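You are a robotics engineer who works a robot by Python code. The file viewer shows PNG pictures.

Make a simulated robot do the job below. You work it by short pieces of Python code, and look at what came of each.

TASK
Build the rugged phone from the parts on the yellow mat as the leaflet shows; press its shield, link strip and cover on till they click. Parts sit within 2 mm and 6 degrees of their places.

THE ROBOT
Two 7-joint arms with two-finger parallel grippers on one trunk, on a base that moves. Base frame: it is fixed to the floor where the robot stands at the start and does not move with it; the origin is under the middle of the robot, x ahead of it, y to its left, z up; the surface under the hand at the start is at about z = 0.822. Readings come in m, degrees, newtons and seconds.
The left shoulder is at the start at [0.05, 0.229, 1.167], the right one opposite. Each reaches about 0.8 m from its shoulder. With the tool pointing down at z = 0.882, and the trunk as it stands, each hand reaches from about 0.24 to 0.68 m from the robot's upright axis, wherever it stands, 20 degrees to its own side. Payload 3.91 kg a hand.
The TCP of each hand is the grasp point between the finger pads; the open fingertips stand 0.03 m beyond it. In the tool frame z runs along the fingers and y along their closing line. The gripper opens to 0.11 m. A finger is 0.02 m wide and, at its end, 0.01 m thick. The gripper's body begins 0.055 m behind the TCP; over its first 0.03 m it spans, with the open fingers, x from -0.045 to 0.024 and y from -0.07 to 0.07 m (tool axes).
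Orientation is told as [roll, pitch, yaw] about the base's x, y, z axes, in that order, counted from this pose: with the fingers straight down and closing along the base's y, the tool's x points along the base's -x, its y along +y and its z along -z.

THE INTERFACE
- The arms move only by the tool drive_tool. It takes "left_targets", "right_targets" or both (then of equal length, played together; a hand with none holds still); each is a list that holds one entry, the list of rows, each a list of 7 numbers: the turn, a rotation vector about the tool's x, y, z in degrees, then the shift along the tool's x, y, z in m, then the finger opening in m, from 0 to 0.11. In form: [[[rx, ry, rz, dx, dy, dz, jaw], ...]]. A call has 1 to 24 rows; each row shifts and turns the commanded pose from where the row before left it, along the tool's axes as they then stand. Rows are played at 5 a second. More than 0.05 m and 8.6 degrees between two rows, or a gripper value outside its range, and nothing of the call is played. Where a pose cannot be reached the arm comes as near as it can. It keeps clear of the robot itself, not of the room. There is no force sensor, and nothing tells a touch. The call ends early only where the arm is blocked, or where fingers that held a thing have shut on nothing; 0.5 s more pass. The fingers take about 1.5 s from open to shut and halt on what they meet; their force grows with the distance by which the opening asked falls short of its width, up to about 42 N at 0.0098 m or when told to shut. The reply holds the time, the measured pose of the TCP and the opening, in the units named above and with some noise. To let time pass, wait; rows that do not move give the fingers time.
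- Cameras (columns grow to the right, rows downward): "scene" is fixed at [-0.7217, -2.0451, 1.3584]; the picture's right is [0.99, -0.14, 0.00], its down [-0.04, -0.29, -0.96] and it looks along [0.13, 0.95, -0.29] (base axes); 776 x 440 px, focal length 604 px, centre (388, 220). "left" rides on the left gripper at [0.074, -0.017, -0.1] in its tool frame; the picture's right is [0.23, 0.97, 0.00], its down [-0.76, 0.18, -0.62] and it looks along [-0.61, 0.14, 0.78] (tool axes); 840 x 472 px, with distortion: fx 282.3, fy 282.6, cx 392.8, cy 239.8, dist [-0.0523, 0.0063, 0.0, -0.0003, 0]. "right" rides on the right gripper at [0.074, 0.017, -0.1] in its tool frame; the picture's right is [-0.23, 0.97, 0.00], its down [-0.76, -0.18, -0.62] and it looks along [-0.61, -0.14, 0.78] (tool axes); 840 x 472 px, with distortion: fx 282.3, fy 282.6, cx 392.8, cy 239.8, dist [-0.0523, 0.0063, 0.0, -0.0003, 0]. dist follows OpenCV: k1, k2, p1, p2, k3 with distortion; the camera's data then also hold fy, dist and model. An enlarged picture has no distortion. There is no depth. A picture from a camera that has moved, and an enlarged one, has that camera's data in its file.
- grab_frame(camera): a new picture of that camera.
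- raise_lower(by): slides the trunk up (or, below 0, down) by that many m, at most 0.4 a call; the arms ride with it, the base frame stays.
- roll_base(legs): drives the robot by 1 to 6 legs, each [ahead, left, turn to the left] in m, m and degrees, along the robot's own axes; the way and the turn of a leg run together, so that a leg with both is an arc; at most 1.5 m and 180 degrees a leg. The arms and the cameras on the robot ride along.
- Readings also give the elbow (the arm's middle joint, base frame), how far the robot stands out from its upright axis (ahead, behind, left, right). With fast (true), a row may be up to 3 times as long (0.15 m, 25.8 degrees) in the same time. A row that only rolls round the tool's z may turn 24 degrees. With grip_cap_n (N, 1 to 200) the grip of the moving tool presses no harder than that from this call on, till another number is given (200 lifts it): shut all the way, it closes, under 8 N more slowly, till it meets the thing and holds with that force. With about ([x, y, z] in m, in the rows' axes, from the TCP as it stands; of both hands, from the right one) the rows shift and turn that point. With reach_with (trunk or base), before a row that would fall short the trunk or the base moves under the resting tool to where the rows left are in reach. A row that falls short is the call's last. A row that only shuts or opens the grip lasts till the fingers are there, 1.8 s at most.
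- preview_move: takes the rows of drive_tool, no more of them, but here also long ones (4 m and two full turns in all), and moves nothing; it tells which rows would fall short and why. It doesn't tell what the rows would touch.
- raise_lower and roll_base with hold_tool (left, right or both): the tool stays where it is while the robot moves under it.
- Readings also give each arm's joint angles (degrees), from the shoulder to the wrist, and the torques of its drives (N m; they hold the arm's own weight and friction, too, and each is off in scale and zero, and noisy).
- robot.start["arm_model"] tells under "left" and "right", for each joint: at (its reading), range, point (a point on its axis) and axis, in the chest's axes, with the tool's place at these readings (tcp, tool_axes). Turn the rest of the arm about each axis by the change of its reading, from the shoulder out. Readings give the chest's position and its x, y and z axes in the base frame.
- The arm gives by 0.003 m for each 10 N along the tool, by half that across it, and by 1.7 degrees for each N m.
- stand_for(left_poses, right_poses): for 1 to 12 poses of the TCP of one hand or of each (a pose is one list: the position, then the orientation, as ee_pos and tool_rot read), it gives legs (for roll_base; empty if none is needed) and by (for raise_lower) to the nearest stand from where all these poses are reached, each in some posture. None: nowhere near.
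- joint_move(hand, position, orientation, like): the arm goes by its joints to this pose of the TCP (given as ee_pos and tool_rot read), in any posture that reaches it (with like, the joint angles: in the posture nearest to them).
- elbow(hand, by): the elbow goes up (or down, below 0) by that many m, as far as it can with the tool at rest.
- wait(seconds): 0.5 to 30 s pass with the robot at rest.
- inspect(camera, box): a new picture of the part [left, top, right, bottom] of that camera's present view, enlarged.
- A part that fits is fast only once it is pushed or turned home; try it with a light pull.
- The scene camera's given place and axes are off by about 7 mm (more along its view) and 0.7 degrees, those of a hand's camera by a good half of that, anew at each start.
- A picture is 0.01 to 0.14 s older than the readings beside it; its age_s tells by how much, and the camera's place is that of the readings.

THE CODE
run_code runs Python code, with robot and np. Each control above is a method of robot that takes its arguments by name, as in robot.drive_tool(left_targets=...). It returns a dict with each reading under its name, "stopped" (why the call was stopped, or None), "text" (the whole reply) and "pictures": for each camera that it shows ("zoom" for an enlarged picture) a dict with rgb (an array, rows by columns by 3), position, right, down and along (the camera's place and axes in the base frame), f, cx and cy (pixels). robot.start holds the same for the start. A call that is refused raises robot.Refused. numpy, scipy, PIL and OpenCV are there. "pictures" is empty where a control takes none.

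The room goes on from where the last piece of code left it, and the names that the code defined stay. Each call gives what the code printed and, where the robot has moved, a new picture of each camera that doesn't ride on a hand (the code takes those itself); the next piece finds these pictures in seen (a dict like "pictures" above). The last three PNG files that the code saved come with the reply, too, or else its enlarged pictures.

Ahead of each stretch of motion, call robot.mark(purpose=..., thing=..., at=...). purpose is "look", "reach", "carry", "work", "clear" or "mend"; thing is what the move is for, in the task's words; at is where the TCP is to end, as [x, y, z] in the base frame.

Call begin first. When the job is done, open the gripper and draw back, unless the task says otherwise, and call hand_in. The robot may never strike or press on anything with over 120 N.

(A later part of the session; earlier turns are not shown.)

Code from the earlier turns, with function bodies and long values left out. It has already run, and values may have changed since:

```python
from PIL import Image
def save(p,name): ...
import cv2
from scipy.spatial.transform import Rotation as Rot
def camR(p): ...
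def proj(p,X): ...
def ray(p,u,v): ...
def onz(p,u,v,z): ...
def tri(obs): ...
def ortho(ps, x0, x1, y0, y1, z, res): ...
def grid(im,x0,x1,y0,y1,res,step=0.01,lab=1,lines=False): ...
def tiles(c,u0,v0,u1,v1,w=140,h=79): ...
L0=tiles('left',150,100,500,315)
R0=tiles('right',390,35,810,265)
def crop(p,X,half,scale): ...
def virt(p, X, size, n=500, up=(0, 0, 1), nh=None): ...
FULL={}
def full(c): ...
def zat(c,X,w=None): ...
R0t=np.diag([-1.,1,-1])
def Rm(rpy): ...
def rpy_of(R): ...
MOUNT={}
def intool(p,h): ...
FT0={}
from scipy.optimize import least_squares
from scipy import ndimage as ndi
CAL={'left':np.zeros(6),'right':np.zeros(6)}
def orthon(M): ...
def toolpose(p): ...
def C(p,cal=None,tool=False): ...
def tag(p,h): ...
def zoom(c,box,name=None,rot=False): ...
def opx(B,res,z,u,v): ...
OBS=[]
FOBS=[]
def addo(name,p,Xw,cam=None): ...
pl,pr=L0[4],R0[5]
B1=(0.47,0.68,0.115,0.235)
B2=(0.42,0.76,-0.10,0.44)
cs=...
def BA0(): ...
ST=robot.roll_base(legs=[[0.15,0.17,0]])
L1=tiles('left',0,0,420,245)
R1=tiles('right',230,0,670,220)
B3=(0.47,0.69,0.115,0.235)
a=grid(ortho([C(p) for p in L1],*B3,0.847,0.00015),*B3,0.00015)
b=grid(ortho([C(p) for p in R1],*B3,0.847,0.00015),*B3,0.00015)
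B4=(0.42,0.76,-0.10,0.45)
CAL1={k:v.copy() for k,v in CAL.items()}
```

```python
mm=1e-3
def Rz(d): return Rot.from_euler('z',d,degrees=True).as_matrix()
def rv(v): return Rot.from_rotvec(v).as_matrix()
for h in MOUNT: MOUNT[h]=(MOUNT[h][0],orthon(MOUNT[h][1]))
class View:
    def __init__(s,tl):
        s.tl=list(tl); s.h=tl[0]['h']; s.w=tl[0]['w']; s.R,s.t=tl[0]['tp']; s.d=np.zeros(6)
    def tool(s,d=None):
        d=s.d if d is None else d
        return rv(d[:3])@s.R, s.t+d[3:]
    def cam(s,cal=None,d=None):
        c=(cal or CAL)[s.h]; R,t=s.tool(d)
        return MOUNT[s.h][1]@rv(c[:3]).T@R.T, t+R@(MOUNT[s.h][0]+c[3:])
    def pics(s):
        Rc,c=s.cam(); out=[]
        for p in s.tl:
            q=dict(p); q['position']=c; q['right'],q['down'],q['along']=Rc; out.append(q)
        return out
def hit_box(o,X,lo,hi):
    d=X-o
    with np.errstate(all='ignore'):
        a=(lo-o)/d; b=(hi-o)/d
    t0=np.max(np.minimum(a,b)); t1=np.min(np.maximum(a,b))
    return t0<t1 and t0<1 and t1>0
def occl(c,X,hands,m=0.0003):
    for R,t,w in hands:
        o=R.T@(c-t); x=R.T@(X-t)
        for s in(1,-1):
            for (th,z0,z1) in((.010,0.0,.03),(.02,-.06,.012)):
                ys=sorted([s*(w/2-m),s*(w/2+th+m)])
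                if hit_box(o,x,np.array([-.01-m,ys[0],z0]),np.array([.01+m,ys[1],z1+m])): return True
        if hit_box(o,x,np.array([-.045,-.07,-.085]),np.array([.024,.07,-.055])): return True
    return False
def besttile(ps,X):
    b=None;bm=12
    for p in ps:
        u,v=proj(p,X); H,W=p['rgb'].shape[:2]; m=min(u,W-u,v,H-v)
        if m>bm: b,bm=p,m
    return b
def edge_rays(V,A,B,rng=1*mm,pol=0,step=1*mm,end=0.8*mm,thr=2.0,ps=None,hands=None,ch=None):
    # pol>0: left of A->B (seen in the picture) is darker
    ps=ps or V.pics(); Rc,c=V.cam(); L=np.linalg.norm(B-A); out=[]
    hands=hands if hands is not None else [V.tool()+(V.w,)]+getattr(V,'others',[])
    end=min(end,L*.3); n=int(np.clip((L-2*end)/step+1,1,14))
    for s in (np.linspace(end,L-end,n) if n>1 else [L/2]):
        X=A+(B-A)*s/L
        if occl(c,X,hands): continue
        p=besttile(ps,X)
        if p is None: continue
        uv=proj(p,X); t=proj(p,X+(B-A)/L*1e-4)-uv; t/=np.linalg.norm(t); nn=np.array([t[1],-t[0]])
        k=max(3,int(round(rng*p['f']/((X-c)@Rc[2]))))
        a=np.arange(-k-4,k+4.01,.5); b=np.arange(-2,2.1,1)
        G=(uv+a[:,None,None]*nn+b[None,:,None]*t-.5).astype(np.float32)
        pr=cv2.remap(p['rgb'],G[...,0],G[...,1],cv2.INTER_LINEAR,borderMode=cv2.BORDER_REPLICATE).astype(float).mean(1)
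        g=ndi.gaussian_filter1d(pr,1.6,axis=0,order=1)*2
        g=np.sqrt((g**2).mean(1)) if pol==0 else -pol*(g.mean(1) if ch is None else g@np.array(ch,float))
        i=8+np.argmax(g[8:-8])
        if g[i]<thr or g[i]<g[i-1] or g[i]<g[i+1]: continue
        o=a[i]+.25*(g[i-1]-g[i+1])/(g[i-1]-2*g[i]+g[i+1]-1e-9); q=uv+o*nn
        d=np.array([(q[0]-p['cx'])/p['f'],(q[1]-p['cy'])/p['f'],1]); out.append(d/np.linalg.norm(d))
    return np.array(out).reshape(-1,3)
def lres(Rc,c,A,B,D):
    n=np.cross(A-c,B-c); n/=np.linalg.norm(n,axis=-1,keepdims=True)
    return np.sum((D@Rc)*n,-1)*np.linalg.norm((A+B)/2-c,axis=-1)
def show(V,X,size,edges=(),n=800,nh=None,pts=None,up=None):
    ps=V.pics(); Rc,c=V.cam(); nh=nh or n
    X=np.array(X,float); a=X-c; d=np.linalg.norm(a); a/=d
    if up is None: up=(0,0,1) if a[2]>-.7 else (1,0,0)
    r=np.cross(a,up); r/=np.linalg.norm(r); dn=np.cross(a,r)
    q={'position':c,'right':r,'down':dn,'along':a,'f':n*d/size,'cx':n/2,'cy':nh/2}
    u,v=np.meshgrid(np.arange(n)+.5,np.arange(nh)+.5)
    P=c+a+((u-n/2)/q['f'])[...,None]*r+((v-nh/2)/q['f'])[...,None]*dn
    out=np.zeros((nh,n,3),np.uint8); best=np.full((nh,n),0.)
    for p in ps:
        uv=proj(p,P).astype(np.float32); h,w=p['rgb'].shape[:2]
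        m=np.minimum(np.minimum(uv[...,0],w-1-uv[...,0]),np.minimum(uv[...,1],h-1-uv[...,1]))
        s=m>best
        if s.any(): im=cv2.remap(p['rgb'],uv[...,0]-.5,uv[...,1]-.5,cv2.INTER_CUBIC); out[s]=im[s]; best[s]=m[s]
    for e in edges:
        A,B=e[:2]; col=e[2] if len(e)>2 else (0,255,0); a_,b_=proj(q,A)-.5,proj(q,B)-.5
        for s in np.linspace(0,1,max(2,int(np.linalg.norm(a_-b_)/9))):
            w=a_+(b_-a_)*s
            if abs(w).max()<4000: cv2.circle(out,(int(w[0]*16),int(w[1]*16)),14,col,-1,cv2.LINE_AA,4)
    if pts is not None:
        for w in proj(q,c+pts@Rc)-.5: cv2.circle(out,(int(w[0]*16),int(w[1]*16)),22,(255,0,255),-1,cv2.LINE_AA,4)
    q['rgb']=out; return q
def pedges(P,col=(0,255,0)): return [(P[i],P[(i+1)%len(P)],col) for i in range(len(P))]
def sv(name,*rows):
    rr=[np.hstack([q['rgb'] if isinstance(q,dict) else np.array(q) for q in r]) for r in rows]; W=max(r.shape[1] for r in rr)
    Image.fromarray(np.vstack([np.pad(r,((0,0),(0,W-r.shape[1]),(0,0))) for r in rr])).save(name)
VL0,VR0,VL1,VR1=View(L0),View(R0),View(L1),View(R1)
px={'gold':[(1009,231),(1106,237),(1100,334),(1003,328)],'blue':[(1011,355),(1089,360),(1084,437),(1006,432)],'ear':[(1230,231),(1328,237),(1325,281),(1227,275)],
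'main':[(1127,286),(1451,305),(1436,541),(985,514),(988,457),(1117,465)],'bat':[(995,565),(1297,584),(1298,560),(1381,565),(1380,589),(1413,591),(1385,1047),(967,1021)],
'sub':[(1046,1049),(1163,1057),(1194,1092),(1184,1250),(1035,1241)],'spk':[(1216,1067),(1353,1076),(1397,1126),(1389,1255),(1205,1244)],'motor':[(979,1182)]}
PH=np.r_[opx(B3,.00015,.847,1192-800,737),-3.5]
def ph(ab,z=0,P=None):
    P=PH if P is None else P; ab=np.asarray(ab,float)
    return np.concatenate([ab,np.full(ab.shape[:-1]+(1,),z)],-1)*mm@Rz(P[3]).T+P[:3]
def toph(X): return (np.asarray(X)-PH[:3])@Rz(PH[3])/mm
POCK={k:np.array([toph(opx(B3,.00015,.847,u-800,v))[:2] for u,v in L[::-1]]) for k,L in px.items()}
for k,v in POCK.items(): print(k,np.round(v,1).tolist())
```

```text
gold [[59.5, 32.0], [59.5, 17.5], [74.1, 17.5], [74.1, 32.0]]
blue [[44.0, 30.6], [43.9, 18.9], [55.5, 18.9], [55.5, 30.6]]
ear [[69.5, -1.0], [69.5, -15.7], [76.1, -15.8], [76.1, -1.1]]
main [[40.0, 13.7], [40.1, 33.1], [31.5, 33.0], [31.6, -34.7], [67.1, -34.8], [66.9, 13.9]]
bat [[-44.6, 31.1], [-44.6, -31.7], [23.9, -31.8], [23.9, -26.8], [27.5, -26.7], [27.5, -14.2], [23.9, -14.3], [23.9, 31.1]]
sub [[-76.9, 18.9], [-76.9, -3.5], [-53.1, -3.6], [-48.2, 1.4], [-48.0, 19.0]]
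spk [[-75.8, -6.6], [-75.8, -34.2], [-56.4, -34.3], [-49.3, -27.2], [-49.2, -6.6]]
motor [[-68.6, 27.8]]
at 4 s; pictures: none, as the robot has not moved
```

```python
# edge list of the phone: (pocket, index, unit direction, offset)
PE=[]
for k,P in POCK.items():
    if k=='motor': continue
    for i in range(len(P)):
        a,b=P[i],P[(i+1)%len(P)]; an=np.round(np.arctan2(*(b-a)[::-1])/(np.pi/4))*np.pi/4
        n=np.array([-np.sin(an),np.cos(an)]); PE.append([k,i,n,n@(a+b)/2])
def pockets(offs):
    out={'motor':POCK['motor']}
    for k in POCK:
        if k=='motor': continue
        idx=[j for j,e in enumerate(PE) if e[0]==k]
        out[k]=np.array([np.linalg.solve([PE[idx[i-1]][2],PE[idx[i]][2]],[offs[idx[i-1]],offs[idx[i]]]) for i in range(len(idx))])
    return out
POFF=np.array([e[3] for e in PE]); POCK=pockets(POFF)
SCR=np.array([[90,45,-19.2],[90,-45.5,-19.2],[-91,45,-19.2],[-91,-45.5,-19.2]],float)
def blob(V,X,r,f,thr=None):
    # centroid of a round spot on a level plane; f maps rgb to a score (high in the spot)
    ps=V.pics(); p=besttile(ps,X); Rc,c=V.cam()
    if p is None: return None
    hands=[V.tool()+(V.w,)]+getattr(V,'others',[])
    if any(occl(c,X+r*1.3*np.array(d),hands) for d in((1,0,0),(-1,0,0),(0,1,0),(0,-1,0))): return None
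    R_=r*2.4; res=R_/60; Bx=(X[0]-R_,X[0]+R_,X[1]-R_,X[1]+R_); im=ortho([p],*Bx,X[2],res)
    s=ndi.gaussian_filter(f(im.astype(float)),1); hi=np.median(s[52:68,52:68]); lo=np.percentile(s,35)
    if hi-lo<15: return None
    lab,_=ndi.label(s>(hi+lo)/2); m=lab==lab[60,60]
    if lab[60,60]==0: return None
    ar=m.sum()*res*res/(np.pi*r*r); yy,xx=np.nonzero(m); ev=np.linalg.eigvalsh(np.cov(yy,xx))
    if not(.8<ar<1.25) or ev[1]/ev[0]>1.2: return None
    Y=opx(Bx,res,X[2],xx.mean()+.5,yy.mean()+.5); d=Rc@(Y-c); return d/np.linalg.norm(d)
FILLED=set()
def phone_obs(V,rng=0.6*mm,skip=()):
    ps=V.pics(); V.pe=[]; Rc,c=V.cam()
    if not hasattr(V,'filled'): V.filled=set(FILLED)|set(skip)
    for j,(k,i,n,_) in enumerate(PE):
        if k in V.filled or k in('main','sub'): continue
        P=ph(POCK[k]); D=edge_rays(V,P[i],P[(i+1)%len(P)],rng,1,step=1.5*mm,end=1*mm,ps=ps)
        V.pe+=[(j,d) for d in D]
    V.sc=[]
    for j,s in enumerate(SCR):
        d=blob(V,ph(s[:2],s[2]),2.6*mm,lambda im:-im.mean(-1))
        if d is not None: V.sc.append((j,d))
def ends(pk,P=None):
    A=[];B=[]
    for k,i,_,_ in PE: A.append(pk[k][i]); B.append(pk[k][(i+1)%len(pk[k])])
    return ph(A,0,P),ph(B,0,P)
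def vres(V,Rc,c,A,B,S):
    r=[]
    if V.pe:
        j=np.array([e[0] for e in V.pe]); D=np.array([e[1] for e in V.pe]); r+=list(lres(Rc,c,A[j],B[j],D)/(.1*mm))
    for j,d in V.sc:
        x=Rc@(S[j]-c); r+=list((x-d*(x@d))/(.06*mm))
    return r
def locate(V,rngs=(1.5,0.5),sp=(0.002,0.001),skip=(),quiet=False):
    # refine this view's pose against the phone
    A,B=ends(POCK); S=[ph(s[:2],s[2]) for s in SCR]
    for g in rngs:
        phone_obs(V,g*mm,skip)
        s=least_squares(lambda d:np.r_[vres(V,*V.cam(None,d),A,B,S),d[:3]/sp[0],d[3:]/sp[1]],V.d,x_scale=.001,loss='soft_l1' if g>.7 else 'cauchy'); V.d=s.x
    if not quiet: print(V.h,'n',len(V.pe),len(V.sc),'med',round(np.median(abs(s.fun))*.1,3),'d',np.round(V.d*1000,2))
VS=[VL0,VR0,VL1,VR1]
for V in VS: locate(V,(2.5,1.2,0.5),(0.002,0.003))
sv('a.png',[show(V,PH[:3],0.12,[e for k in POCK if k!='motor' for e in pedges(ph(POCK[k]))],500,900,pts=np.array([e[1] for e in V.pe+V.sc]),up=(1,0,0)) for V in VS])
```

```text
left n 218 3 med 0.035 d [-3.39  6.93 -1.47 -1.23  0.62  4.06]
right n 88 2 med 0.019 d [ 0.11  0.65  0.35 -1.06 -0.68  0.35]
left n 165 2 med 0.044 d [-6.81  3.55 -3.02  0.37  1.81  1.17]
right n 218 3 med 0.029 d [ 0.77  3.04  0.59  0.95 -0.27  0.03]
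at 4 s; pictures: a.png
```

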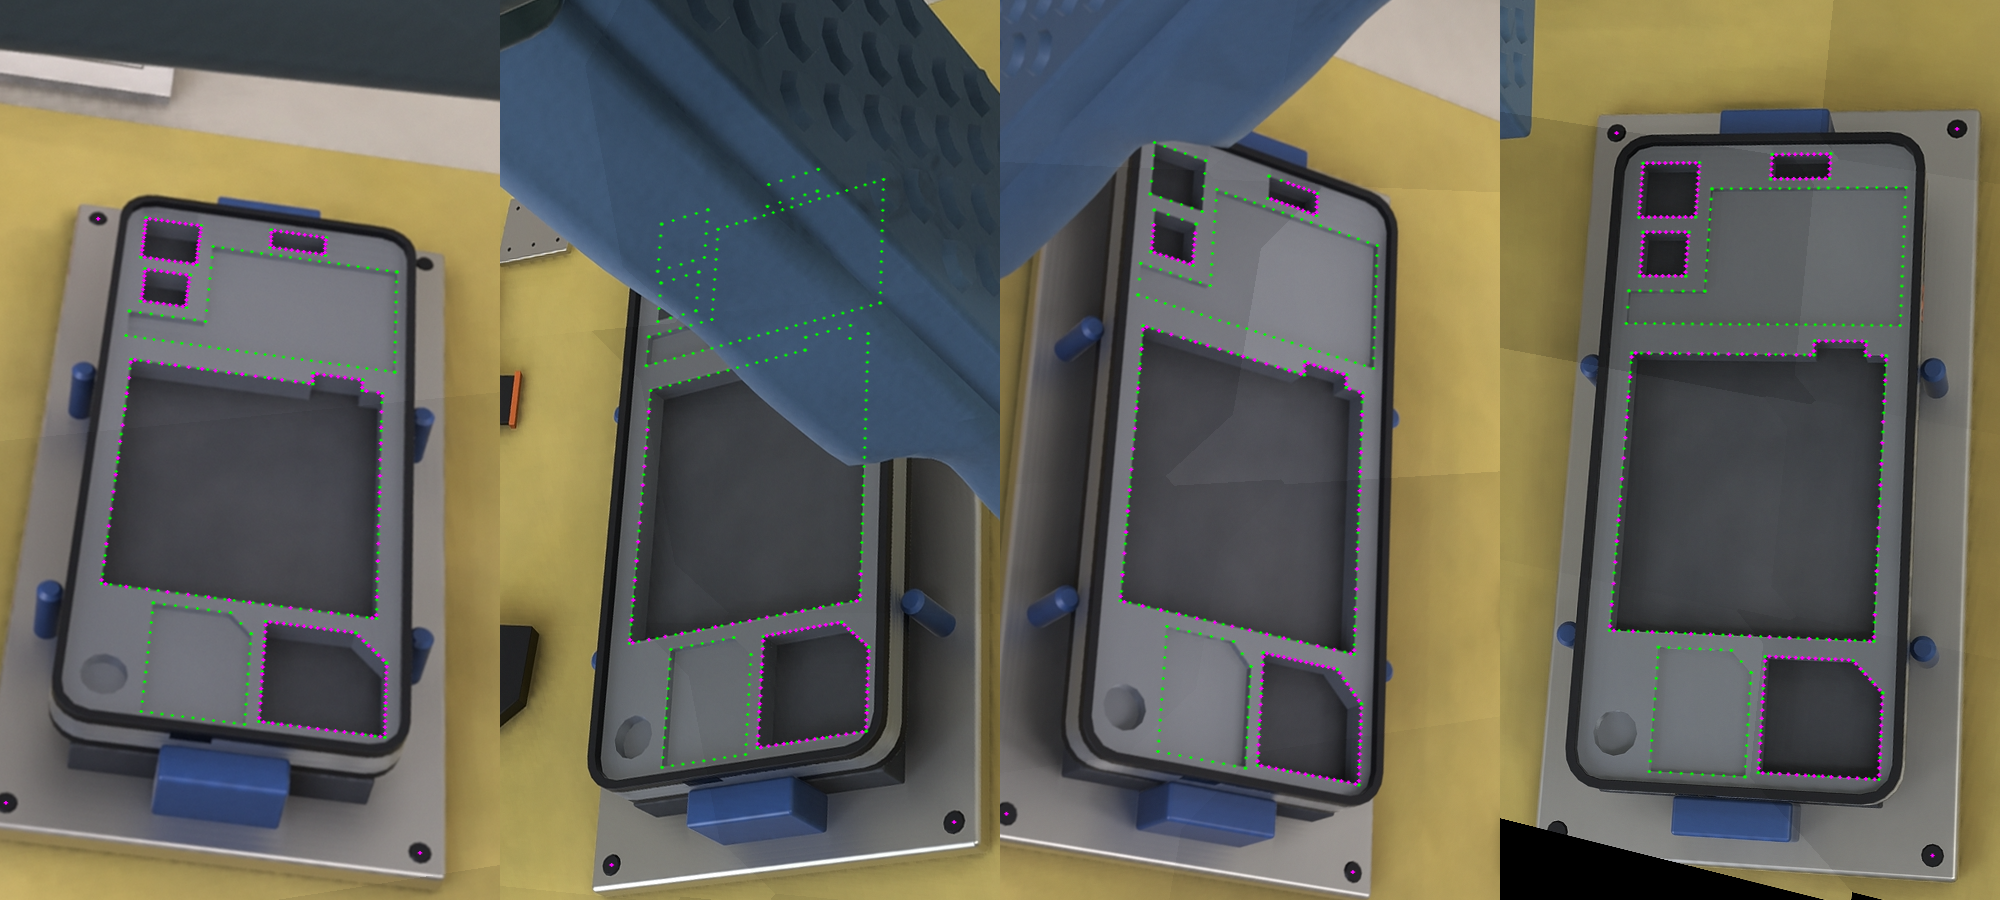

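```python
def dray(p,u,v):
    d=np.array([(u-p['cx'])/p['f'],(v-p['cy'])/p['f'],1]); return d/np.linalg.norm(d)
PO=[(n,VL0 if p['h']=='left' else VR0,dray(p,u,v),.25) for n,p,u,v in OBS if n[:2] not in('d_','sc')]
q=C(R1[0],CAL1)
for n,a in [('m_FL',(90,80)),('gold',(1194.5,852.5)),('blue',(416.5,475.5)),('win',(178.5,239.5)),('subFL',(1279,758.5)),('stripF',(1097.5,206.5))]:
    d=camR(q)@(opx(B4,.00035,.826,*a)-q['position']); PO.append((n,VR1,d/np.linalg.norm(d),.25))
FO=[(p['h'],s,xs,dray(p,u,v),0.11) for p,s,xs,u,v in FOBS]
HOFF={'left':np.zeros(6),'right':np.zeros(6)}; FE=np.array([.0006,-.0003])
def BA(sv_=(.0006,.0004)):
    global PH,POFF,POCK,SCR,FE
    names=sorted({o[0] for o in PO}); X0=[]
    for m in names:
        A=np.zeros((3,3)); b=np.zeros(3)
        for n,V,d,_ in PO:
            if n==m: Rc,c=V.cam(); w=d@Rc; M=np.eye(3)-np.outer(w,w); A+=M; b+=M@c
        X0.append(np.linalg.solve(A,b))
    blocks=[CAL['left'],CAL['right'],HOFF['left'],HOFF['right'],FE,PH*[1,1,1,.01],POFF*mm,SCR[:,:2].ravel()*mm,[SCR[0,2]*mm],np.ravel(X0),np.ravel([V.d for V in VS])]
    cut=np.cumsum([len(b) for b in blocks])[:-1]; off0=np.array([e[3] for e in PE])
    def f(x):
        cl,cr,hl,hr,fe,P,of,sc,sz,X,D=np.split(x,cut); cal={'left':cl,'right':cr}; ho={'left':hl,'right':hr}; P=P*[1,1,1,100]
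        A,B=ends(pockets(of/mm),P); S=ph(sc.reshape(4,2)/mm,sz[0]/mm,P); X=dict(zip(names,X.reshape(-1,3))); r=[]; pr=[]; cams={}
        for V,d in zip(VS,D.reshape(-1,6)):
            cams[V]=V.cam(cal,d); r+=vres(V,*cams[V],A,B,S); e=d-ho[V.h]; pr+=list(e[:3]/sv_[0])+list(e[3:]/sv_[1])
        for n,V,d,s in PO:
            Rc,c=cams[V]; y=Rc@(X[n]-c); r+=list((y-d*(y@d))/(s*mm))
        for h,s,xs,d,w in FO:
            c=cal[h]; y=MOUNT[h][1]@rv(c[:3]).T@(np.array([xs*(.01+fe[1]),s*(w/2+fe[0]),.03])-MOUNT[h][0]-c[3:]); pr+=list((y-d*(y@d))/(.1*mm))
        for h in cal: pr+=list(cal[h][:3]/0.006)+list(cal[h][3:]/0.004)+list(ho[h][:3]/.002)+list(ho[h][3:]/.0007)
        pr+=[(fe[0]-.0004)/.0004,fe[1]/.0005]+list((of/mm-off0)/1.0)
        z=np.array([X[n][2] for n in names if n.startswith('m_')]); pr+=list((z-z.mean())/.0002)
        r=np.array(r); return np.r_[np.sign(r)*np.sqrt(4*np.log1p(r*r/4)),pr]
    s=least_squares(f,np.concatenate(blocks),x_scale=.001,max_nfev=12)
    cl,cr,hl,hr,FE,P,of,sc,sz,X,D=np.split(s.x,cut); CAL['left'],CAL['right']=cl,cr; HOFF['left'],HOFF['right']=hl,hr
    PH=P*[1,1,1,100]; POFF=of/mm; POCK=pockets(POFF); SCR=np.c_[sc.reshape(4,2),np.full(4,sz[0])]/mm
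    sd=np.split(np.sqrt(np.diag(np.linalg.pinv(s.jac.T@s.jac))),cut)
    print('cost',s.cost,len(s.fun)); 
    for i,h in enumerate(CAL): print(h,'cal',np.round(CAL[h]*1000,2),'sd',np.round(sd[i]*1000,2),'off',np.round(HOFF[h]*1000,2))
    print('FE',FE*1000,'PH',PH,sd[5]*1000,'scr',SCR[0])
    for V,d in zip(VS,D.reshape(-1,6)): V.d=d; print(V.h,V.t,np.round(d*1000,2))
    print({n:np.round(x,4).tolist() for n,x in zip(names,X.reshape(-1,3))})
import time; t0=time.time(); BA(); print(time.time()-t0)
for k,v in POCK.items(): print(k,np.round(v,2).tolist(),np.ptp(v,axis=0))
```

```text
cost 61.793587518210884 904
left cal [ 6.9  -4.89 -1.98 -0.02  5.89  2.3 ] sd [1.81 1.99 1.25 0.56 0.36 0.87] off [ 0.08 -0.64 -1.69 -0.19 -0.51  0.66]
right cal [-5.49 -1.52  8.45 -1.26 -2.03  0.78] sd [1.88 2.12 1.25 0.55 0.37 0.87] off [-1.4  -0.13  2.53  0.19  0.52 -0.65]
FE [ 0.6131 -0.3467] PH [ 0.5793  0.1761  0.8472 -3.5277] [0.9208 0.6439 1.2018 0.7303] scr [ 90.8537  44.9294 -19.0128]
left [0.3424 0.2385 1.1199] [ 0.22 -0.33 -1.44 -0.43 -0.55  0.73]
right [ 0.41   -0.0709  1.1212] [-1.19  0.38  2.96  0.07  0.56 -0.44]
left [0.4897 0.4092 1.1193] [-0.06 -1.01 -2.08 -0.01 -0.65  0.8 ]
right [0.558  0.0992 1.1222] [-1.72 -0.65  2.33  0.39  0.64 -1.08]
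{'blue': [0.592, 0.3008, 0.8316], 'gold': [0.4623, 0.0333, 0.8318], 'm_FL': [0.7339, 0.4207, 0.8215], 'm_NL': [0.4633, 0.4368, 0.8215], 'm_NR': [0.4327, -0.0693, 0.8216], 'motor': [0.494, 0.3365, 0.8324], 'stripF': [0.6886, 0.0658, 0.8235], 'subFL': [0.495, 0.0016, 0.8233], 'win': [0.6732, 0.3825, 0.8312]}
1.5962884426116943
motor [[-68.58, 27.82]] [0. 0.]
gold [[59.4, 31.86], [59.4, 17.44], [73.84, 17.44], [73.84, 31.86]] [14.4468 14.4133]
blue [[43.94, 30.35], [43.94, 18.94], [55.35, 18.94], [55.35, 30.35]] [11.4076 11.408 ]
ear [[69.44, -1.07], [69.44, -15.54], [75.86, -15.54], [75.86, -1.07]] [ 6.4212 14.4734]
main [[40.05, 13.79], [40.05, 33.07], [31.54, 33.07], [31.54, -34.78], [66.99, -34.78], [66.99, 13.79]] [35.4539 67.8498]
bat [[-44.44, 30.84], [-44.44, -31.59], [23.89, -31.59], [23.89, -26.56], [27.39, -26.56], [27.39, -14.14], [23.88, -14.14], [23.88, 30.84]] [71.8335 62.4269]
sub [[-76.89, 18.95], [-76.89, -3.53], [-53.11, -3.53], [-48.11, 1.47], [-48.11, 18.95]] [28.7754 22.4715]
spk [[-75.38, -6.68], [-75.38, -34.13], [-56.09, -34.13], [-48.95, -26.99], [-48.95, -6.68]] [26.4303 27.4557]
at 4 s; pictures: none, as the robot has not moved
```

```python
def rect(a,b): return np.array([[-a/2,b/2],[-a/2,-b/2],[a/2,-b/2],[a/2,b/2]])
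def chrect(a,b,c): return np.array([[-a/2,b/2],[-a/2,-b/2],[a/2-c,-b/2],[a/2,-b/2+c],[a/2,b/2]])
def ngon(r,n=12): a=np.arange(n)*2*np.pi/n; return r*np.c_[np.cos(a),np.sin(a)]
def prism(P,z0,z1,c=None,top=True,sil=True):
    # edges (mm, local) of a convex prism as seen from local point c
    n=len(P); T=np.c_[P,np.full(n,z1)]; Bm=np.c_[P,np.full(n,z0)]; E=[]
    vis=[(np.array([(P[(i+1)%n]-P[i])[1],-(P[(i+1)%n]-P[i])[0]])@(c[:2]-P[i]))>0 for i in range(n)]
    for i in range(n):
        j=(i+1)%n
        E.append((T[i],T[j],(top and vis[i]) or (not vis[i])))
        E.append((Bm[i],Bm[j],sil and vis[i]))
        E.append((T[i],Bm[i],sil and vis[i]!=vis[i-1]))
    return E
class Obj:
    def __init__(s,model,dims,t,R=None): s.m=model; s.dims=np.array(dims,float); s.t=np.array(t,float); s.R=np.eye(3) if R is None else R
    def edges(s,c,R=None,t=None,dims=None):
        R=s.R if R is None else R; t=s.t if t is None else t; dims=s.dims if dims is None else dims
        E=s.m(dims,R.T@(c-t)/mm)
        return np.array([e[0] for e in E])*mm@R.T+t,np.array([e[1] for e in E])*mm@R.T+t,[e[2] for e in E]
    def draw(s,V,col=(0,255,0)):
        A,B,ok=s.edges(V.cam()[1]); return [(a,b,col) for a,b,o in zip(A,B,ok) if o]
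    def rpy(s): return Rot.from_matrix(s.R).as_euler('xyz',degrees=True)
    def fit(s,Vs,rngs=(1.5,.8,.4),sr=(.3,.3,.3),st=(.01,.01,.01),sd=1e-4,thr=3,quiet=False,end=.8):
        R0,t0,d0=s.R.copy(),s.t.copy(),s.dims.copy(); x=np.zeros(6+len(d0)); sig=np.r_[sr,st,np.broadcast_to(sd,d0.shape)]; s.pts={}
        for g in rngs:
            ob=[]
            for V in Vs:
                Rc,c=V.cam(); ps=V.pics(); A,B,ok=s.edges(c); J=[];D=[]
                for j in range(len(A)):
                    if ok[j]:
                        d=edge_rays(V,A[j],B[j],g*mm,ps=ps,thr=thr,end=end*mm); J+=[j]*len(d); D+=list(d)
                s.pts[V]=np.array(D).reshape(-1,3)
                if J: ob.append((Rc,c,np.array(J),np.array(D)))
            def f(x):
                y=x*sig; r=[]
                for Rc,c,J,D in ob:
                    A,B,_=s.edges(c,rv(y[:3])@R0,t0+y[3:6],d0+y[6:]); r+=list(lres(Rc,c,A[J],B[J],D)/(.1*mm))
                r=np.array(r); k=(g*3)**2; return np.r_[np.sign(r)*np.sqrt(k*np.log1p(r*r/k)),x]
            o=least_squares(f,x,x_scale='jac'); x=o.x; y=x*sig; s.R,s.t,s.dims=rv(y[:3])@R0,t0+y[3:6],d0+y[6:]
        s.sd=np.sqrt(np.diag(np.linalg.inv(o.jac.T@o.jac)))*sig
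        if not quiet: print('t',np.round(s.t*1000,2),'rpy',np.round(s.rpy(),2),'dims',np.round(s.dims,2),'n',len(o.fun),'med',round(np.median(abs(o.fun))*.1,3),'sd',np.round(np.degrees(s.sd[:3]),2),np.round(s.sd[3:6]*1000,2))
    def show(s,V,size=.05,n=450,**k): return show(V,s.t,size,s.draw(V),n,pts=getattr(s,'pts',{}).get(V),**k)
def E3(r,p,y): return Rot.from_euler('xyz',[r,p,y],degrees=True).as_matrix()
# origin of each part: centre of its top face
spk=Obj(lambda d,c:prism(chrect(*d[:3]),-d[3],0,c,top=False),[26,27,7,5.5],[.550,.270,.830],E3(0,15,-100))
ear=Obj(lambda d,c:prism(rect(*d[:2]),-d[2],0,c,sil=False),[6,14,4],[.492,.2875,.832],Rz(-3.5))
camb=Obj(lambda d,c:prism(rect(d[0],d[0]),-d[1],0,c,top=False)+prism(ngon(d[2]),0,d[3],c,sil=False),[11,6,3.3,3],[.592,.3008,.8286],Rz(4))
camg=Obj(lambda d,c:prism(rect(d[0],d[0]),-d[1],0,c,top=False)+prism(ngon(d[2]),0,d[3],c,sil=False),[14,7,4.6,3],[.4623,.0333,.8288],Rz(-2))
for o in(spk,ear,camb,camg): o.fit(VS,(3,2,1) if o is spk else (1.5,1)); o.fit(VS,(1,.6,.4),sd=1)
sv('a.png',*[[o.show(V,s,400) for V in VS] for o,s in((spk,.05),(ear,.03),(camb,.03),(camg,.03))])
```

```text
t [547.95 269.   831.39] rpy [ -0.83  18.37 -98.92] dims [26.  27.   7.   5.5] n 302 med 0.056 sd [0.14 0.13 0.08] [0.01 0.01 0.02]
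t [547.88 268.91 831.55] rpy [ -0.39  18.44 -98.83] dims [25.72 26.7   6.92  5.79] n 310 med 0.051 sd [0.17 0.2  0.1 ] [0.02 0.02 0.04]
t [491.84 286.95 832.73] rpy [-5.59 34.44 -6.09] dims [ 6. 14.  4.] n 98 med 0.142 sd [0.55 0.35 0.58] [0.04 0.06 0.08]
t [491.65 286.1  833.27] rpy [-4.4  36.87 -6.87] dims [ 6.46 13.95  4.  ] n 105 med 0.073 sd [0.7  1.06 0.42] [0.03 0.04 0.08]
t [591.99 300.75 828.56] rpy [2.21 1.27 6.25] dims [11.   6.   3.3  3. ] n 253 med 0.113 sd [0.24 0.31 0.18] [0.02 0.02 0.03]
t [591.91 300.81 829.05] rpy [0.22 0.21 5.36] dims [10.72  6.84  3.58  2.47] n 263 med 0.04 sd [0.23 0.28 0.19] [0.02 0.01 0.04]
t [462.31  33.1  828.55] rpy [-0.15  0.18 -4.29] dims [14.   7.   4.6  3. ] n 216 med 0.177 sd [0.26 0.25 0.16] [0.02 0.02 0.04]
t [462.27  33.19 829.28] rpy [-0.07 -0.6  -3.62] dims [13.61  7.74  4.77  3.09] n 224 med 0.063 sd [0.26 0.26 0.17] [0.02 0.02 0.08]
at 4 s; pictures: a.png
```

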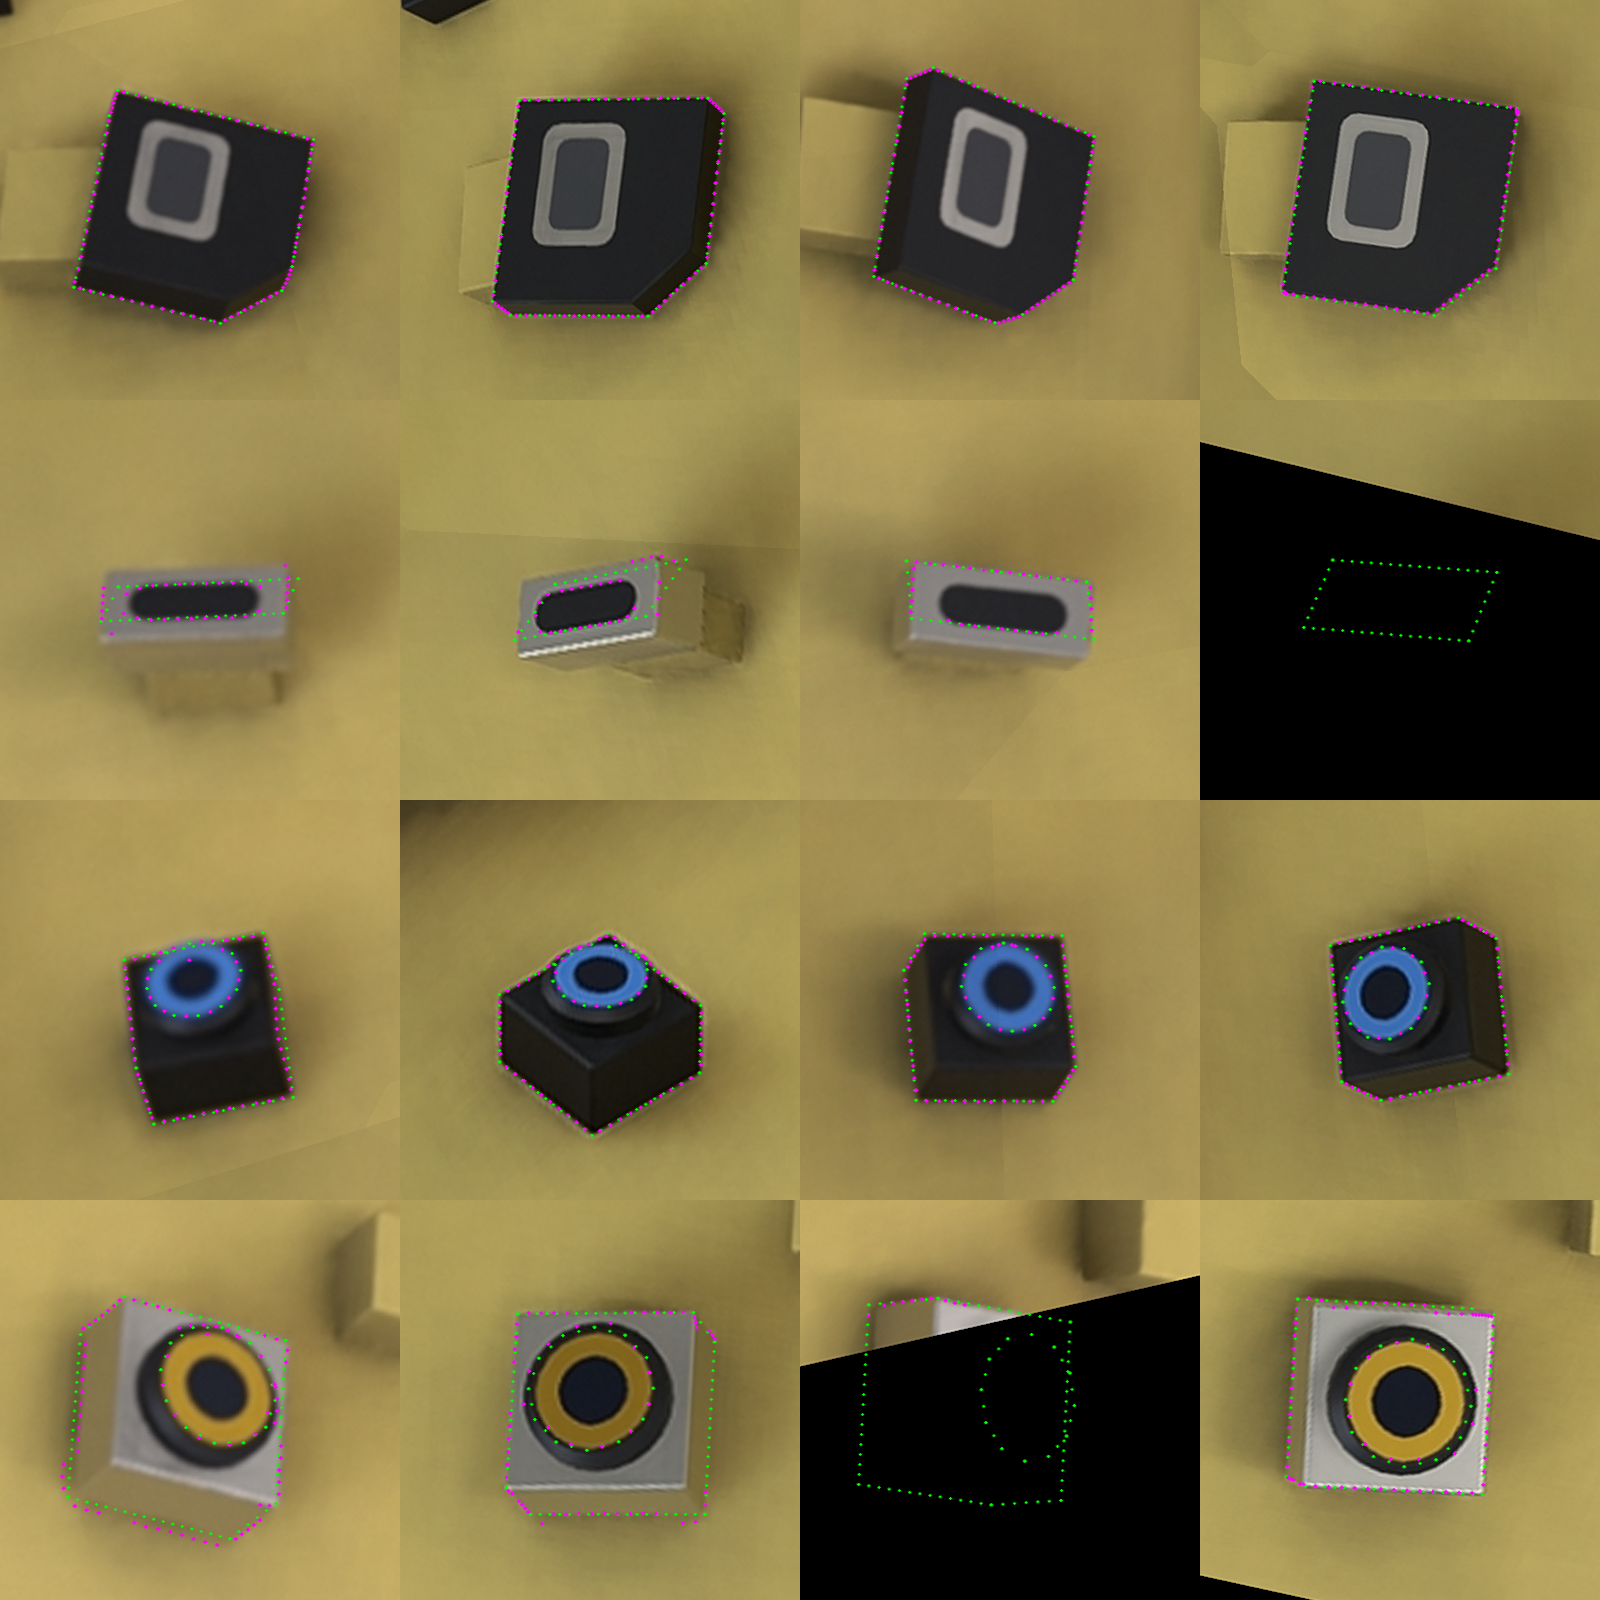

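```python
ST=robot.wait(seconds=0.5)
AM=robot.start['arm_model']
def fk(h,q):
    m=AM[h]; R=np.eye(3); t=np.zeros(3); pts=[]
    for a,p,q0,qq in zip(m['axis'],m['point'],m['at'],q):
        a=np.array(a)/np.linalg.norm(a); Ri=rv(a*np.radians(qq-q0)); pts.append(R@p+t); t=t+R@(p-Ri@p); R=R@Ri
    return R@np.array(m['tool_axes']).T,R@m['tcp']+t,pts
for h in('left','right'):
    full(h); p=tag(FULL[h],h); R,t,_=fk(h,ST[h+'_joint angles']); Cx=np.array(ST['chest axes']).T
    print(h,ST[h+'_ee_pos'],ST[h+'_tool_rot'],'cam',p['tp'][1],rpy_of(p['tp'][0]),'fk',Cx@t+ST['chest position'],rpy_of(Cx@R))
print(ST['chest position'],ST['chest axes'])
Rg=E3(0,18.4,-98.85)@R0t; tg=spk.t+Rg[:,2]*(0.0025-0.03); print(tg)
print(robot.stand_for(left_poses=[list(tg)+[0,18.4,-98.85],[.695,.265,.853,0,0,-5],[.63,.375,.86,0,0,-3.5],[.652,.163,.88,0,0,-3.5]],right_poses=[[.635,.265,.858,0,-20,80],[.462,.033,.855,0,0,-3],[.48,-.01,.853,0,0,90],[.65,-.03,.86,0,0,-3]])['text'])
```

```text
left [0.4912, 0.4076, 1.1194] [0.0, 0.0, 0.3] cam [0.4919 0.4099 1.1192] [-0.0127 -0.0008  0.3311] fk [0.4909 0.4089 1.1196] [0.0215 0.0216 0.2676]
right [0.5609, 0.0984, 1.1207] [0.0, 0.0, 0.0] cam [0.5587 0.1001 1.1206] [-0.0396  0.0641  0.0475] fk [0.5596 0.1    1.1205] [-0.0496 -0.0135  0.1095]
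[0.149, 0.1704, 1.1674] [[1.0, 0.0026, -0.0001], [-0.0026, 1.0, -0.0001], [0.0001, 0.0001, 1.0]]
[0.5465 0.2603 0.8576]
legs: [[0.075, -0.075, 0.0]]
by: -0.1
at 5 s; pictures: scene
```

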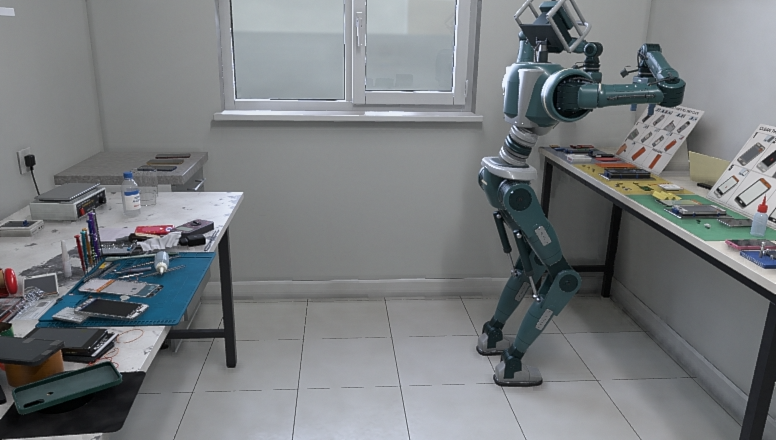

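```python
for p in [list(tg)+[0,18.4,-98.85],[.695,.265,.853,0,0,-5],[.695,.265,.92,0,0,-5],[.63,.375,.86,0,0,-3.5],[.652,.163,.88,0,0,-3.5],[.652,.163,.92,0,0,-3.5],[.63,.155,.92,0,0,-3.5]]:
    print('L',np.round(p,3),robot.stand_for(left_poses=[[float(x) for x in p]])['text'].replace('\n',' '))
for p in [[.635,.265,.858,0,-20,80],[.635,.265,.92,0,-20,80],[.462,.033,.855,0,0,-3],[.48,-.01,.853,0,0,90],[.65,-.03,.86,0,0,-3],[.647,.197,.88,0,0,-3],[.625,.12,.875,0,0,87],[.69,.066,.853,0,0,10]]:
    print('R',p,robot.stand_for(right_poses=[p])['text'].replace('\n',' '))
for h in AM:
    P=np.array(AM[h]['point']); print(np.linalg.norm(np.diff(P,axis=0),axis=1),np.linalg.norm(P[3]-P[1]),np.linalg.norm(P[5]-P[3]))
```

```text
L [  0.547   0.26    0.858   0.     18.4   -98.85 ] legs: [] by: 0.0
L [ 0.695  0.265  0.853  0.     0.    -5.   ] legs: [[0.075, 0.0, 0.0]] by: 0.0
L [ 0.695  0.265  0.92   0.     0.    -5.   ] legs: [[0.075, 0.0, 0.0]] by: 0.0
L [ 0.63   0.375  0.86   0.     0.    -3.5  ] legs: [] by: 0.0
L [ 0.652  0.163  0.88   0.     0.    -3.5  ] legs: [[0.0, -0.075, 0.0]] by: 0.0
L [ 0.652  0.163  0.92   0.     0.    -3.5  ] legs: [[0.0, -0.075, 0.0]] by: 0.0
L [ 0.63   0.155  0.92   0.     0.    -3.5  ] legs: [[0.0, -0.075, 0.0]] by: 0.0
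R [0.635, 0.265, 0.858, 0, -20, 80] legs: [[0.075, 0.0, 0.0]] by: 0.0
R [0.635, 0.265, 0.92, 0, -20, 80] legs: [[0.0, 0.075, 0.0]] by: 0.0
R [0.462, 0.033, 0.855, 0, 0, -3] legs: [] by: 0.0
R [0.48, -0.01, 0.853, 0, 0, 90] legs: [] by: 0.0
R [0.65, -0.03, 0.86, 0, 0, -3] legs: [] by: 0.0
R [0.647, 0.197, 0.88, 0, 0, -3] legs: [[0.075, 0.0, 0.0]] by: 0.0
R [0.625, 0.12, 0.875, 0, 0, 87] legs: [] by: 0.0
R [0.69, 0.066, 0.853, 0, 0, 10] legs: [[0.075, 0.0, 0.0]] by: 0.0
[0.0644 0.093  0.2178 0.098  0.204  0.055 ] 0.31060561810759313 0.30065490183930144
[0.0644 0.093  0.2179 0.0981 0.2041 0.055 ] 0.310600482935877 0.3007157794330055
at 5 s; pictures: scene
```

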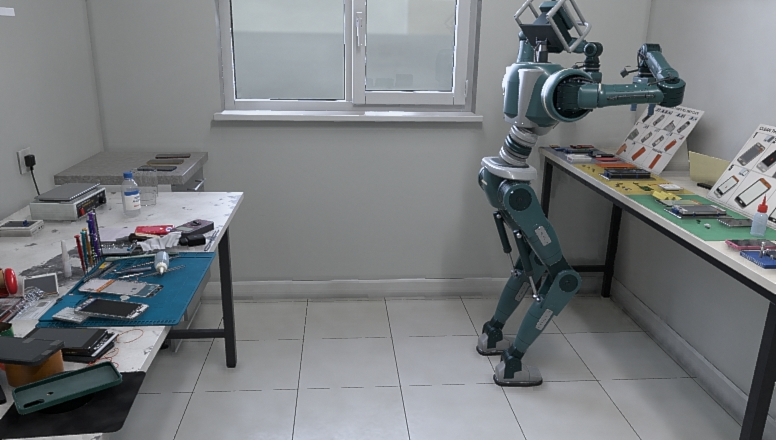

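```python
def row(Ra,ta,Rb,tb,w): return [float(x) for x in np.r_[Rot.from_matrix(Ra.T@Rb).as_rotvec(degrees=True),Ra.T@(tb-ta),w]]
def prev(h,poses):
    R,t=Rm(ST[h+'_tool_rot']),np.array(ST[h+'_ee_pos']); rows=[]
    for p in poses:
        Rb,tb=Rm(p[3:]),np.array(p[:3]); rows.append(row(R,t,Rb,tb,.05)); R,t=Rb,tb
    return robot.preview_move(**{h+'_targets':[rows]})['text']
print(prev('left',[[.546,.26,.9,0,18.4,-98.85],list(tg)+[0,18.4,-98.85],[.546,.26,.9,0,18.4,-98.85],[.517,.16,.88,0,0,-3.5],[.494,.336,.86,0,0,0],[.652,.163,.92,0,0,-3.5],[.652,.163,.88,0,0,-3.5],[.695,.265,.853,0,0,-5],[.63,.375,.86,0,0,-3.5]]))
print(prev('right',[[.462,.033,.855,0,0,-3],[.647,.197,.92,0,0,-3],[.647,.197,.88,0,0,-3],[.69,.066,.853,0,0,10]]))
print(prev('right',[[.48,-.01,.853,0,0,90]]))
print(prev('right',[[.635,.265,.858,0,-20,80]]))
print(prev('right',[[.635,.265,.858,0,20,-100]]))
print(prev('left',[[.635,.265,.858,0,-20,80],[.625,.11,.875,0,0,87]]))
```

```text
left hand would fall short: row 1, 2, 3, 4, 5, 6, 7, 8, 9 (row 1: joint 1, 2 at its end (1 is at the shoulder); short by 0.108 m and 40.0 degrees; another posture of the arm reaches the last pose; with reach_with the robot looks for a place from which the rows are in reach)
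every row is in reach
right hand would fall short: row 1 (row 1: joint 7 at its end (1 is at the shoulder); short by 0.051 m and 15.0 degrees; another posture of the arm reaches the last pose; with reach_with the robot looks for a place from which the rows are in reach)
right hand would fall short: row 1 (row 1: joint 7 at its end (1 is at the shoulder); short by 0.052 m and 13.0 degrees; another posture of the arm reaches the last pose; with reach_with the robot looks for a place from which the rows are in reach)
every row is in reach
left hand would fall short: row 1, 2 (row 1: joint 1, 2 at its end (1 is at the shoulder); short by 0.148 m and 37.0 degrees; another posture of the arm reaches the last pose; with reach_with the robot looks for a place from which the rows are in reach)
at 5 s; pictures: scene
```

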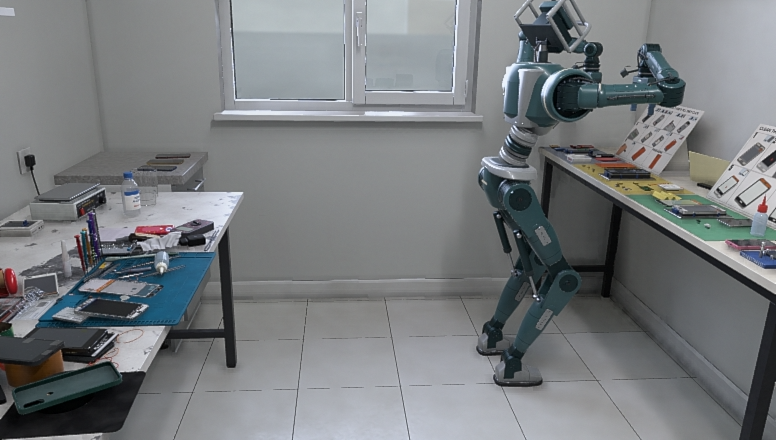

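```python
def ik(h,p,q0,chest=None,wq=0.0005):
    chest=np.array(ST['chest position']) if chest is None else chest
    Rb,tb=Rm(p[3:]),np.array(p[:3])-chest; rg=np.array(AM[h]['range']); mid=rg.mean(1); hw=np.ptp(rg,axis=1)/2
    def f(q):
        R,t,_=fk(h,q); return np.r_[(t-tb)*100,Rot.from_matrix(R@Rb.T).as_rotvec()*30,((q-mid)/hw)**3*.3]
    s=least_squares(f,np.clip(q0,rg[:,0]+1,rg[:,1]-1),bounds=(rg[:,0],rg[:,1])); return s.x,np.linalg.norm(s.fun[:6]),fk(h,s.x)[2][3]+chest
rng=np.random.default_rng(0); sols=[]
for i in range(25):
    rg=np.array(AM['left']['range']); q,e,el=ik('left',[.545,.25,.89,0,18.4,-98.85],rng.uniform(rg[:,0],rg[:,1]))
    if e<.02 and not any(abs(q-s).max()<5 for s in sols): sols.append(q); print(np.round(q),el)
q=[s for s in sols if s[1]<90 and s[5]<0][0]
for p in [list(tg)+[0,18.4,-98.85],[.517,.16,.88,0,0,-3.5],[.494,.336,.86,0,0,0],[.652,.163,.92,0,0,-3.5],[.695,.265,.853,0,0,-5],[.63,.375,.86,0,0,-3.5],[.635,.265,.858,0,-20,80],[.625,.11,.875,0,0,87],[.635,.265,.858,0,20,-100],[.625,.11,.875,0,0,-93]]:
    q,e,el=ik('left',p,q); print(np.round(p,3),np.round(q),round(e,3),el)
```

```text
[  93.   17. -111.  104.  -96.   88.  169.] [0.5013 0.4704 1.1752]
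[  93.   17. -111.  104.   84.  -87.  -11.] [0.5014 0.4698 1.1767]
[  0.547   0.26    0.858   0.     18.4   -98.85 ] [  87.   18. -111.  103.   78.  -87.  -12.] 0.001 [0.4986 0.4787 1.1466]
[ 0.517  0.16   0.88   0.     0.    -3.5  ] [  83.   14. -101.  103.   81.  -80.   87.] 0.001 [0.502  0.4547 1.1276]
[0.494 0.336 0.86  0.    0.    0.   ] [ 74.  49. -96. 124.  71. -81.  77.] 0.002 [0.4088 0.6193 1.1036]
[ 0.652  0.163  0.92   0.     0.    -3.5  ] [ 87.   8. -96.  73.  89. -83.  61.] 0.002 [0.5079 0.4243 1.1472]
[ 0.695  0.265  0.853  0.     0.    -5.   ] [ 77.  19. -91.  68.  80. -80.  45.] 0.001 [0.4911 0.479  1.098 ]
[ 0.63   0.375  0.86   0.     0.    -3.5  ] [ 76.  43. -92.  93.  79. -79.  48.] 0.001 [0.4333 0.5947 1.1089]
[  0.635   0.265   0.858   0.    -20.     80.   ] [  82.   15. -103.   82.   74.  -92.  150.] 0.003 [0.4995 0.4619 1.1196]
[ 0.625  0.11   0.875  0.     0.    87.   ] [ 77.   0. -90.  69.  78. -85. 156.] 0.003 [0.5008 0.382  1.0962]
[   0.635    0.265    0.858    0.      20.    -100.   ] [105. -23. 147.  96. -80. -36. 172.] 22.214 [0.4827 0.2883 1.2279]
[  0.625   0.11    0.875   0.      0.    -93.   ] [100. -23. 147.  93. -73. -61. 172.] 30.819 [0.4868 0.2883 1.2032]
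at 5 s; pictures: none, as the robot has not moved
```

```python
from scipy.spatial.transform import Slerp
CMD={h:[Rm(ST[h+'_tool_rot']),(np.array(ST[h+'_ee_pos'])+FULL[h]['tp'][1])/2,0.11] for h in('left','right')}
def path(h,wps,v=.04,wr=8.,blend=0.0,n=None):
    P=[tuple(CMD[h])]+[tuple(w) for w in wps]; s=[0]
    for a,b in zip(P,P[1:]):
        vv=b[3] if len(b)>3 else v
        s.append(s[-1]+max(np.linalg.norm(b[1]-a[1])/vv,Rot.from_matrix(a[0].T@b[0]).magnitude()*57.3/wr,1e-3))
    s=np.array(s); n0=max(1,int(np.ceil(s[-1]*1.25-1e-6))); n=n or n0
    u=np.linspace(0,1,401); sp=np.minimum(1,np.minimum(u,1-u)/.25*.8+.2); cu=np.r_[0,np.cumsum((sp[1:]+sp[:-1])/2)]; cu/=cu[-1]
    ss=np.interp(np.arange(1,n+1)/n,u,cu)*s[-1]; sl=Slerp(s,Rot.from_matrix([p[0] for p in P])); T=np.array([p[1] for p in P]); W=[p[2] for p in P]
    out=[]
    for x in ss:
        x=min(x,s[-1]); b=min(blend,x,s[-1]-x); xs=x+np.linspace(-b,b,9)
        out.append((sl(x).as_matrix(),np.array([np.interp(xs,s,T[:,k]).mean() for k in range(3)]),float(np.interp(x,s,W))))
    return out
def play(paths,**kw):
    global ST
    N=len(next(iter(paths.values())))
    for i in range(0,N,24):
        a={}
        for h,P in paths.items():
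            R,t,_=CMD[h]; rows=[]
            for Rb,tb,w in P[i:i+24]: rows.append(row(R,t,Rb,tb,min(max(w,0),.11))); R,t=Rb,tb
            a[h+'_targets']=[rows]
        ST=robot.drive_tool(**a,**kw)
        for h,P in paths.items(): CMD[h]=list(P[min(i+23,N-1)])
        if ST['stopped']: print('STOPPED',ST['text']); raise RuntimeError('stopped')
    for h in paths: print(h,'t',ST['clock'],'cmd',np.round(CMD[h][1]*1000,1),np.round(rpy_of(CMD[h][0]),1),'read-cmd',np.round((ST[h+'_ee_pos']-CMD[h][1])*1000,1),ST[h+'_tool_rot'],'w',ST[h+'_width'],'q',ST[h+'_joint angles'],'tq',ST[h+'_joint torques'],'trunk',ST['trunk travel left (down, up)'][1])
    if 'short' in ST['text']: print(ST['text'])
def go(h,wps,v=.04,wr=8.,blend=.8,n=None,**kw): play({h:path(h,wps,v,wr,blend,n)},**kw)
def go2(wl,wr_,v=.04,blend=.8,**kw):
    n=max(len(path('left',wl,v)),len(path('right',wr_,v))); play({'left':path('left',wl,v,8,blend,n),'right':path('right',wr_,v,8,blend,n)},**kw)
def W(x,y,z,yaw=0,w=.03,pitch=0,roll=0): return (Rm([roll,pitch,yaw]),np.array([x,y,z],float),w)
qa=np.array(ST['left_joint angles']); qb,_,_=ik('left',[.5445,.2475,.896,0,18.4,-98.85],sols[1])
for s in np.linspace(0,1,9):
    R,t,pts=fk('left',qa+(qb-qa)*s); print(t+ST['chest position'],rpy_of(R),pts[3]+ST['chest position'])
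robot.mark(purpose='reach',thing='gold-ringed camera (wait beside it)',at=[.53,-.04,.95])
go('right',[W(.53,-.04,.95,0,.026)])
```

```text
[0.4915 0.408  1.1197] [0.0272 0.0159 0.1186] [0.2977 0.6352 1.3439]
[0.4991 0.4886 1.1078] [-6.8194 -2.1277  7.5997] [0.2406 0.6792 1.2957]
[0.498  0.5268 1.0648] [-15.8129  -1.3855   8.6513] [0.2143 0.7043 1.2245]
[0.5052 0.511  1.0084] [-24.7     -0.5475   2.0009] [0.2261 0.7083 1.149 ]
[0.5194 0.449  0.9613] [-30.8351  -2.0429 -11.8303] [0.2728 0.6908 1.0894]
[0.5277 0.3645 0.933 ] [-31.0384  -5.4356 -31.336 ] [0.3416 0.654  1.0611]
[0.5244 0.2884 0.9163] [-23.6561  -6.4663 -54.8813] [0.4142 0.6014 1.0707]
[0.5221 0.246  0.9014] [-11.4117   0.6312 -79.0452] [0.4722 0.5376 1.1149]
[0.5445 0.2475 0.896 ] [  0.0005  18.3978 -98.85  ] [0.5017 0.4676 1.1822]
right t 6.6 cmd [530. -40. 950.] [0. 0. 0.] read-cmd [ 1.1 -0.3 -2.2] [0.2, 0.2, 0.2] w 0.026 q [84.4, 56.4, -89.1, 121.5, -94.3, 88.3, -115.0] tq [9.76, 0.02, 7.38, 0.35, -0.27, 0.04, -0.03] trunk 0.116
at 7 s; pictures: scene
```

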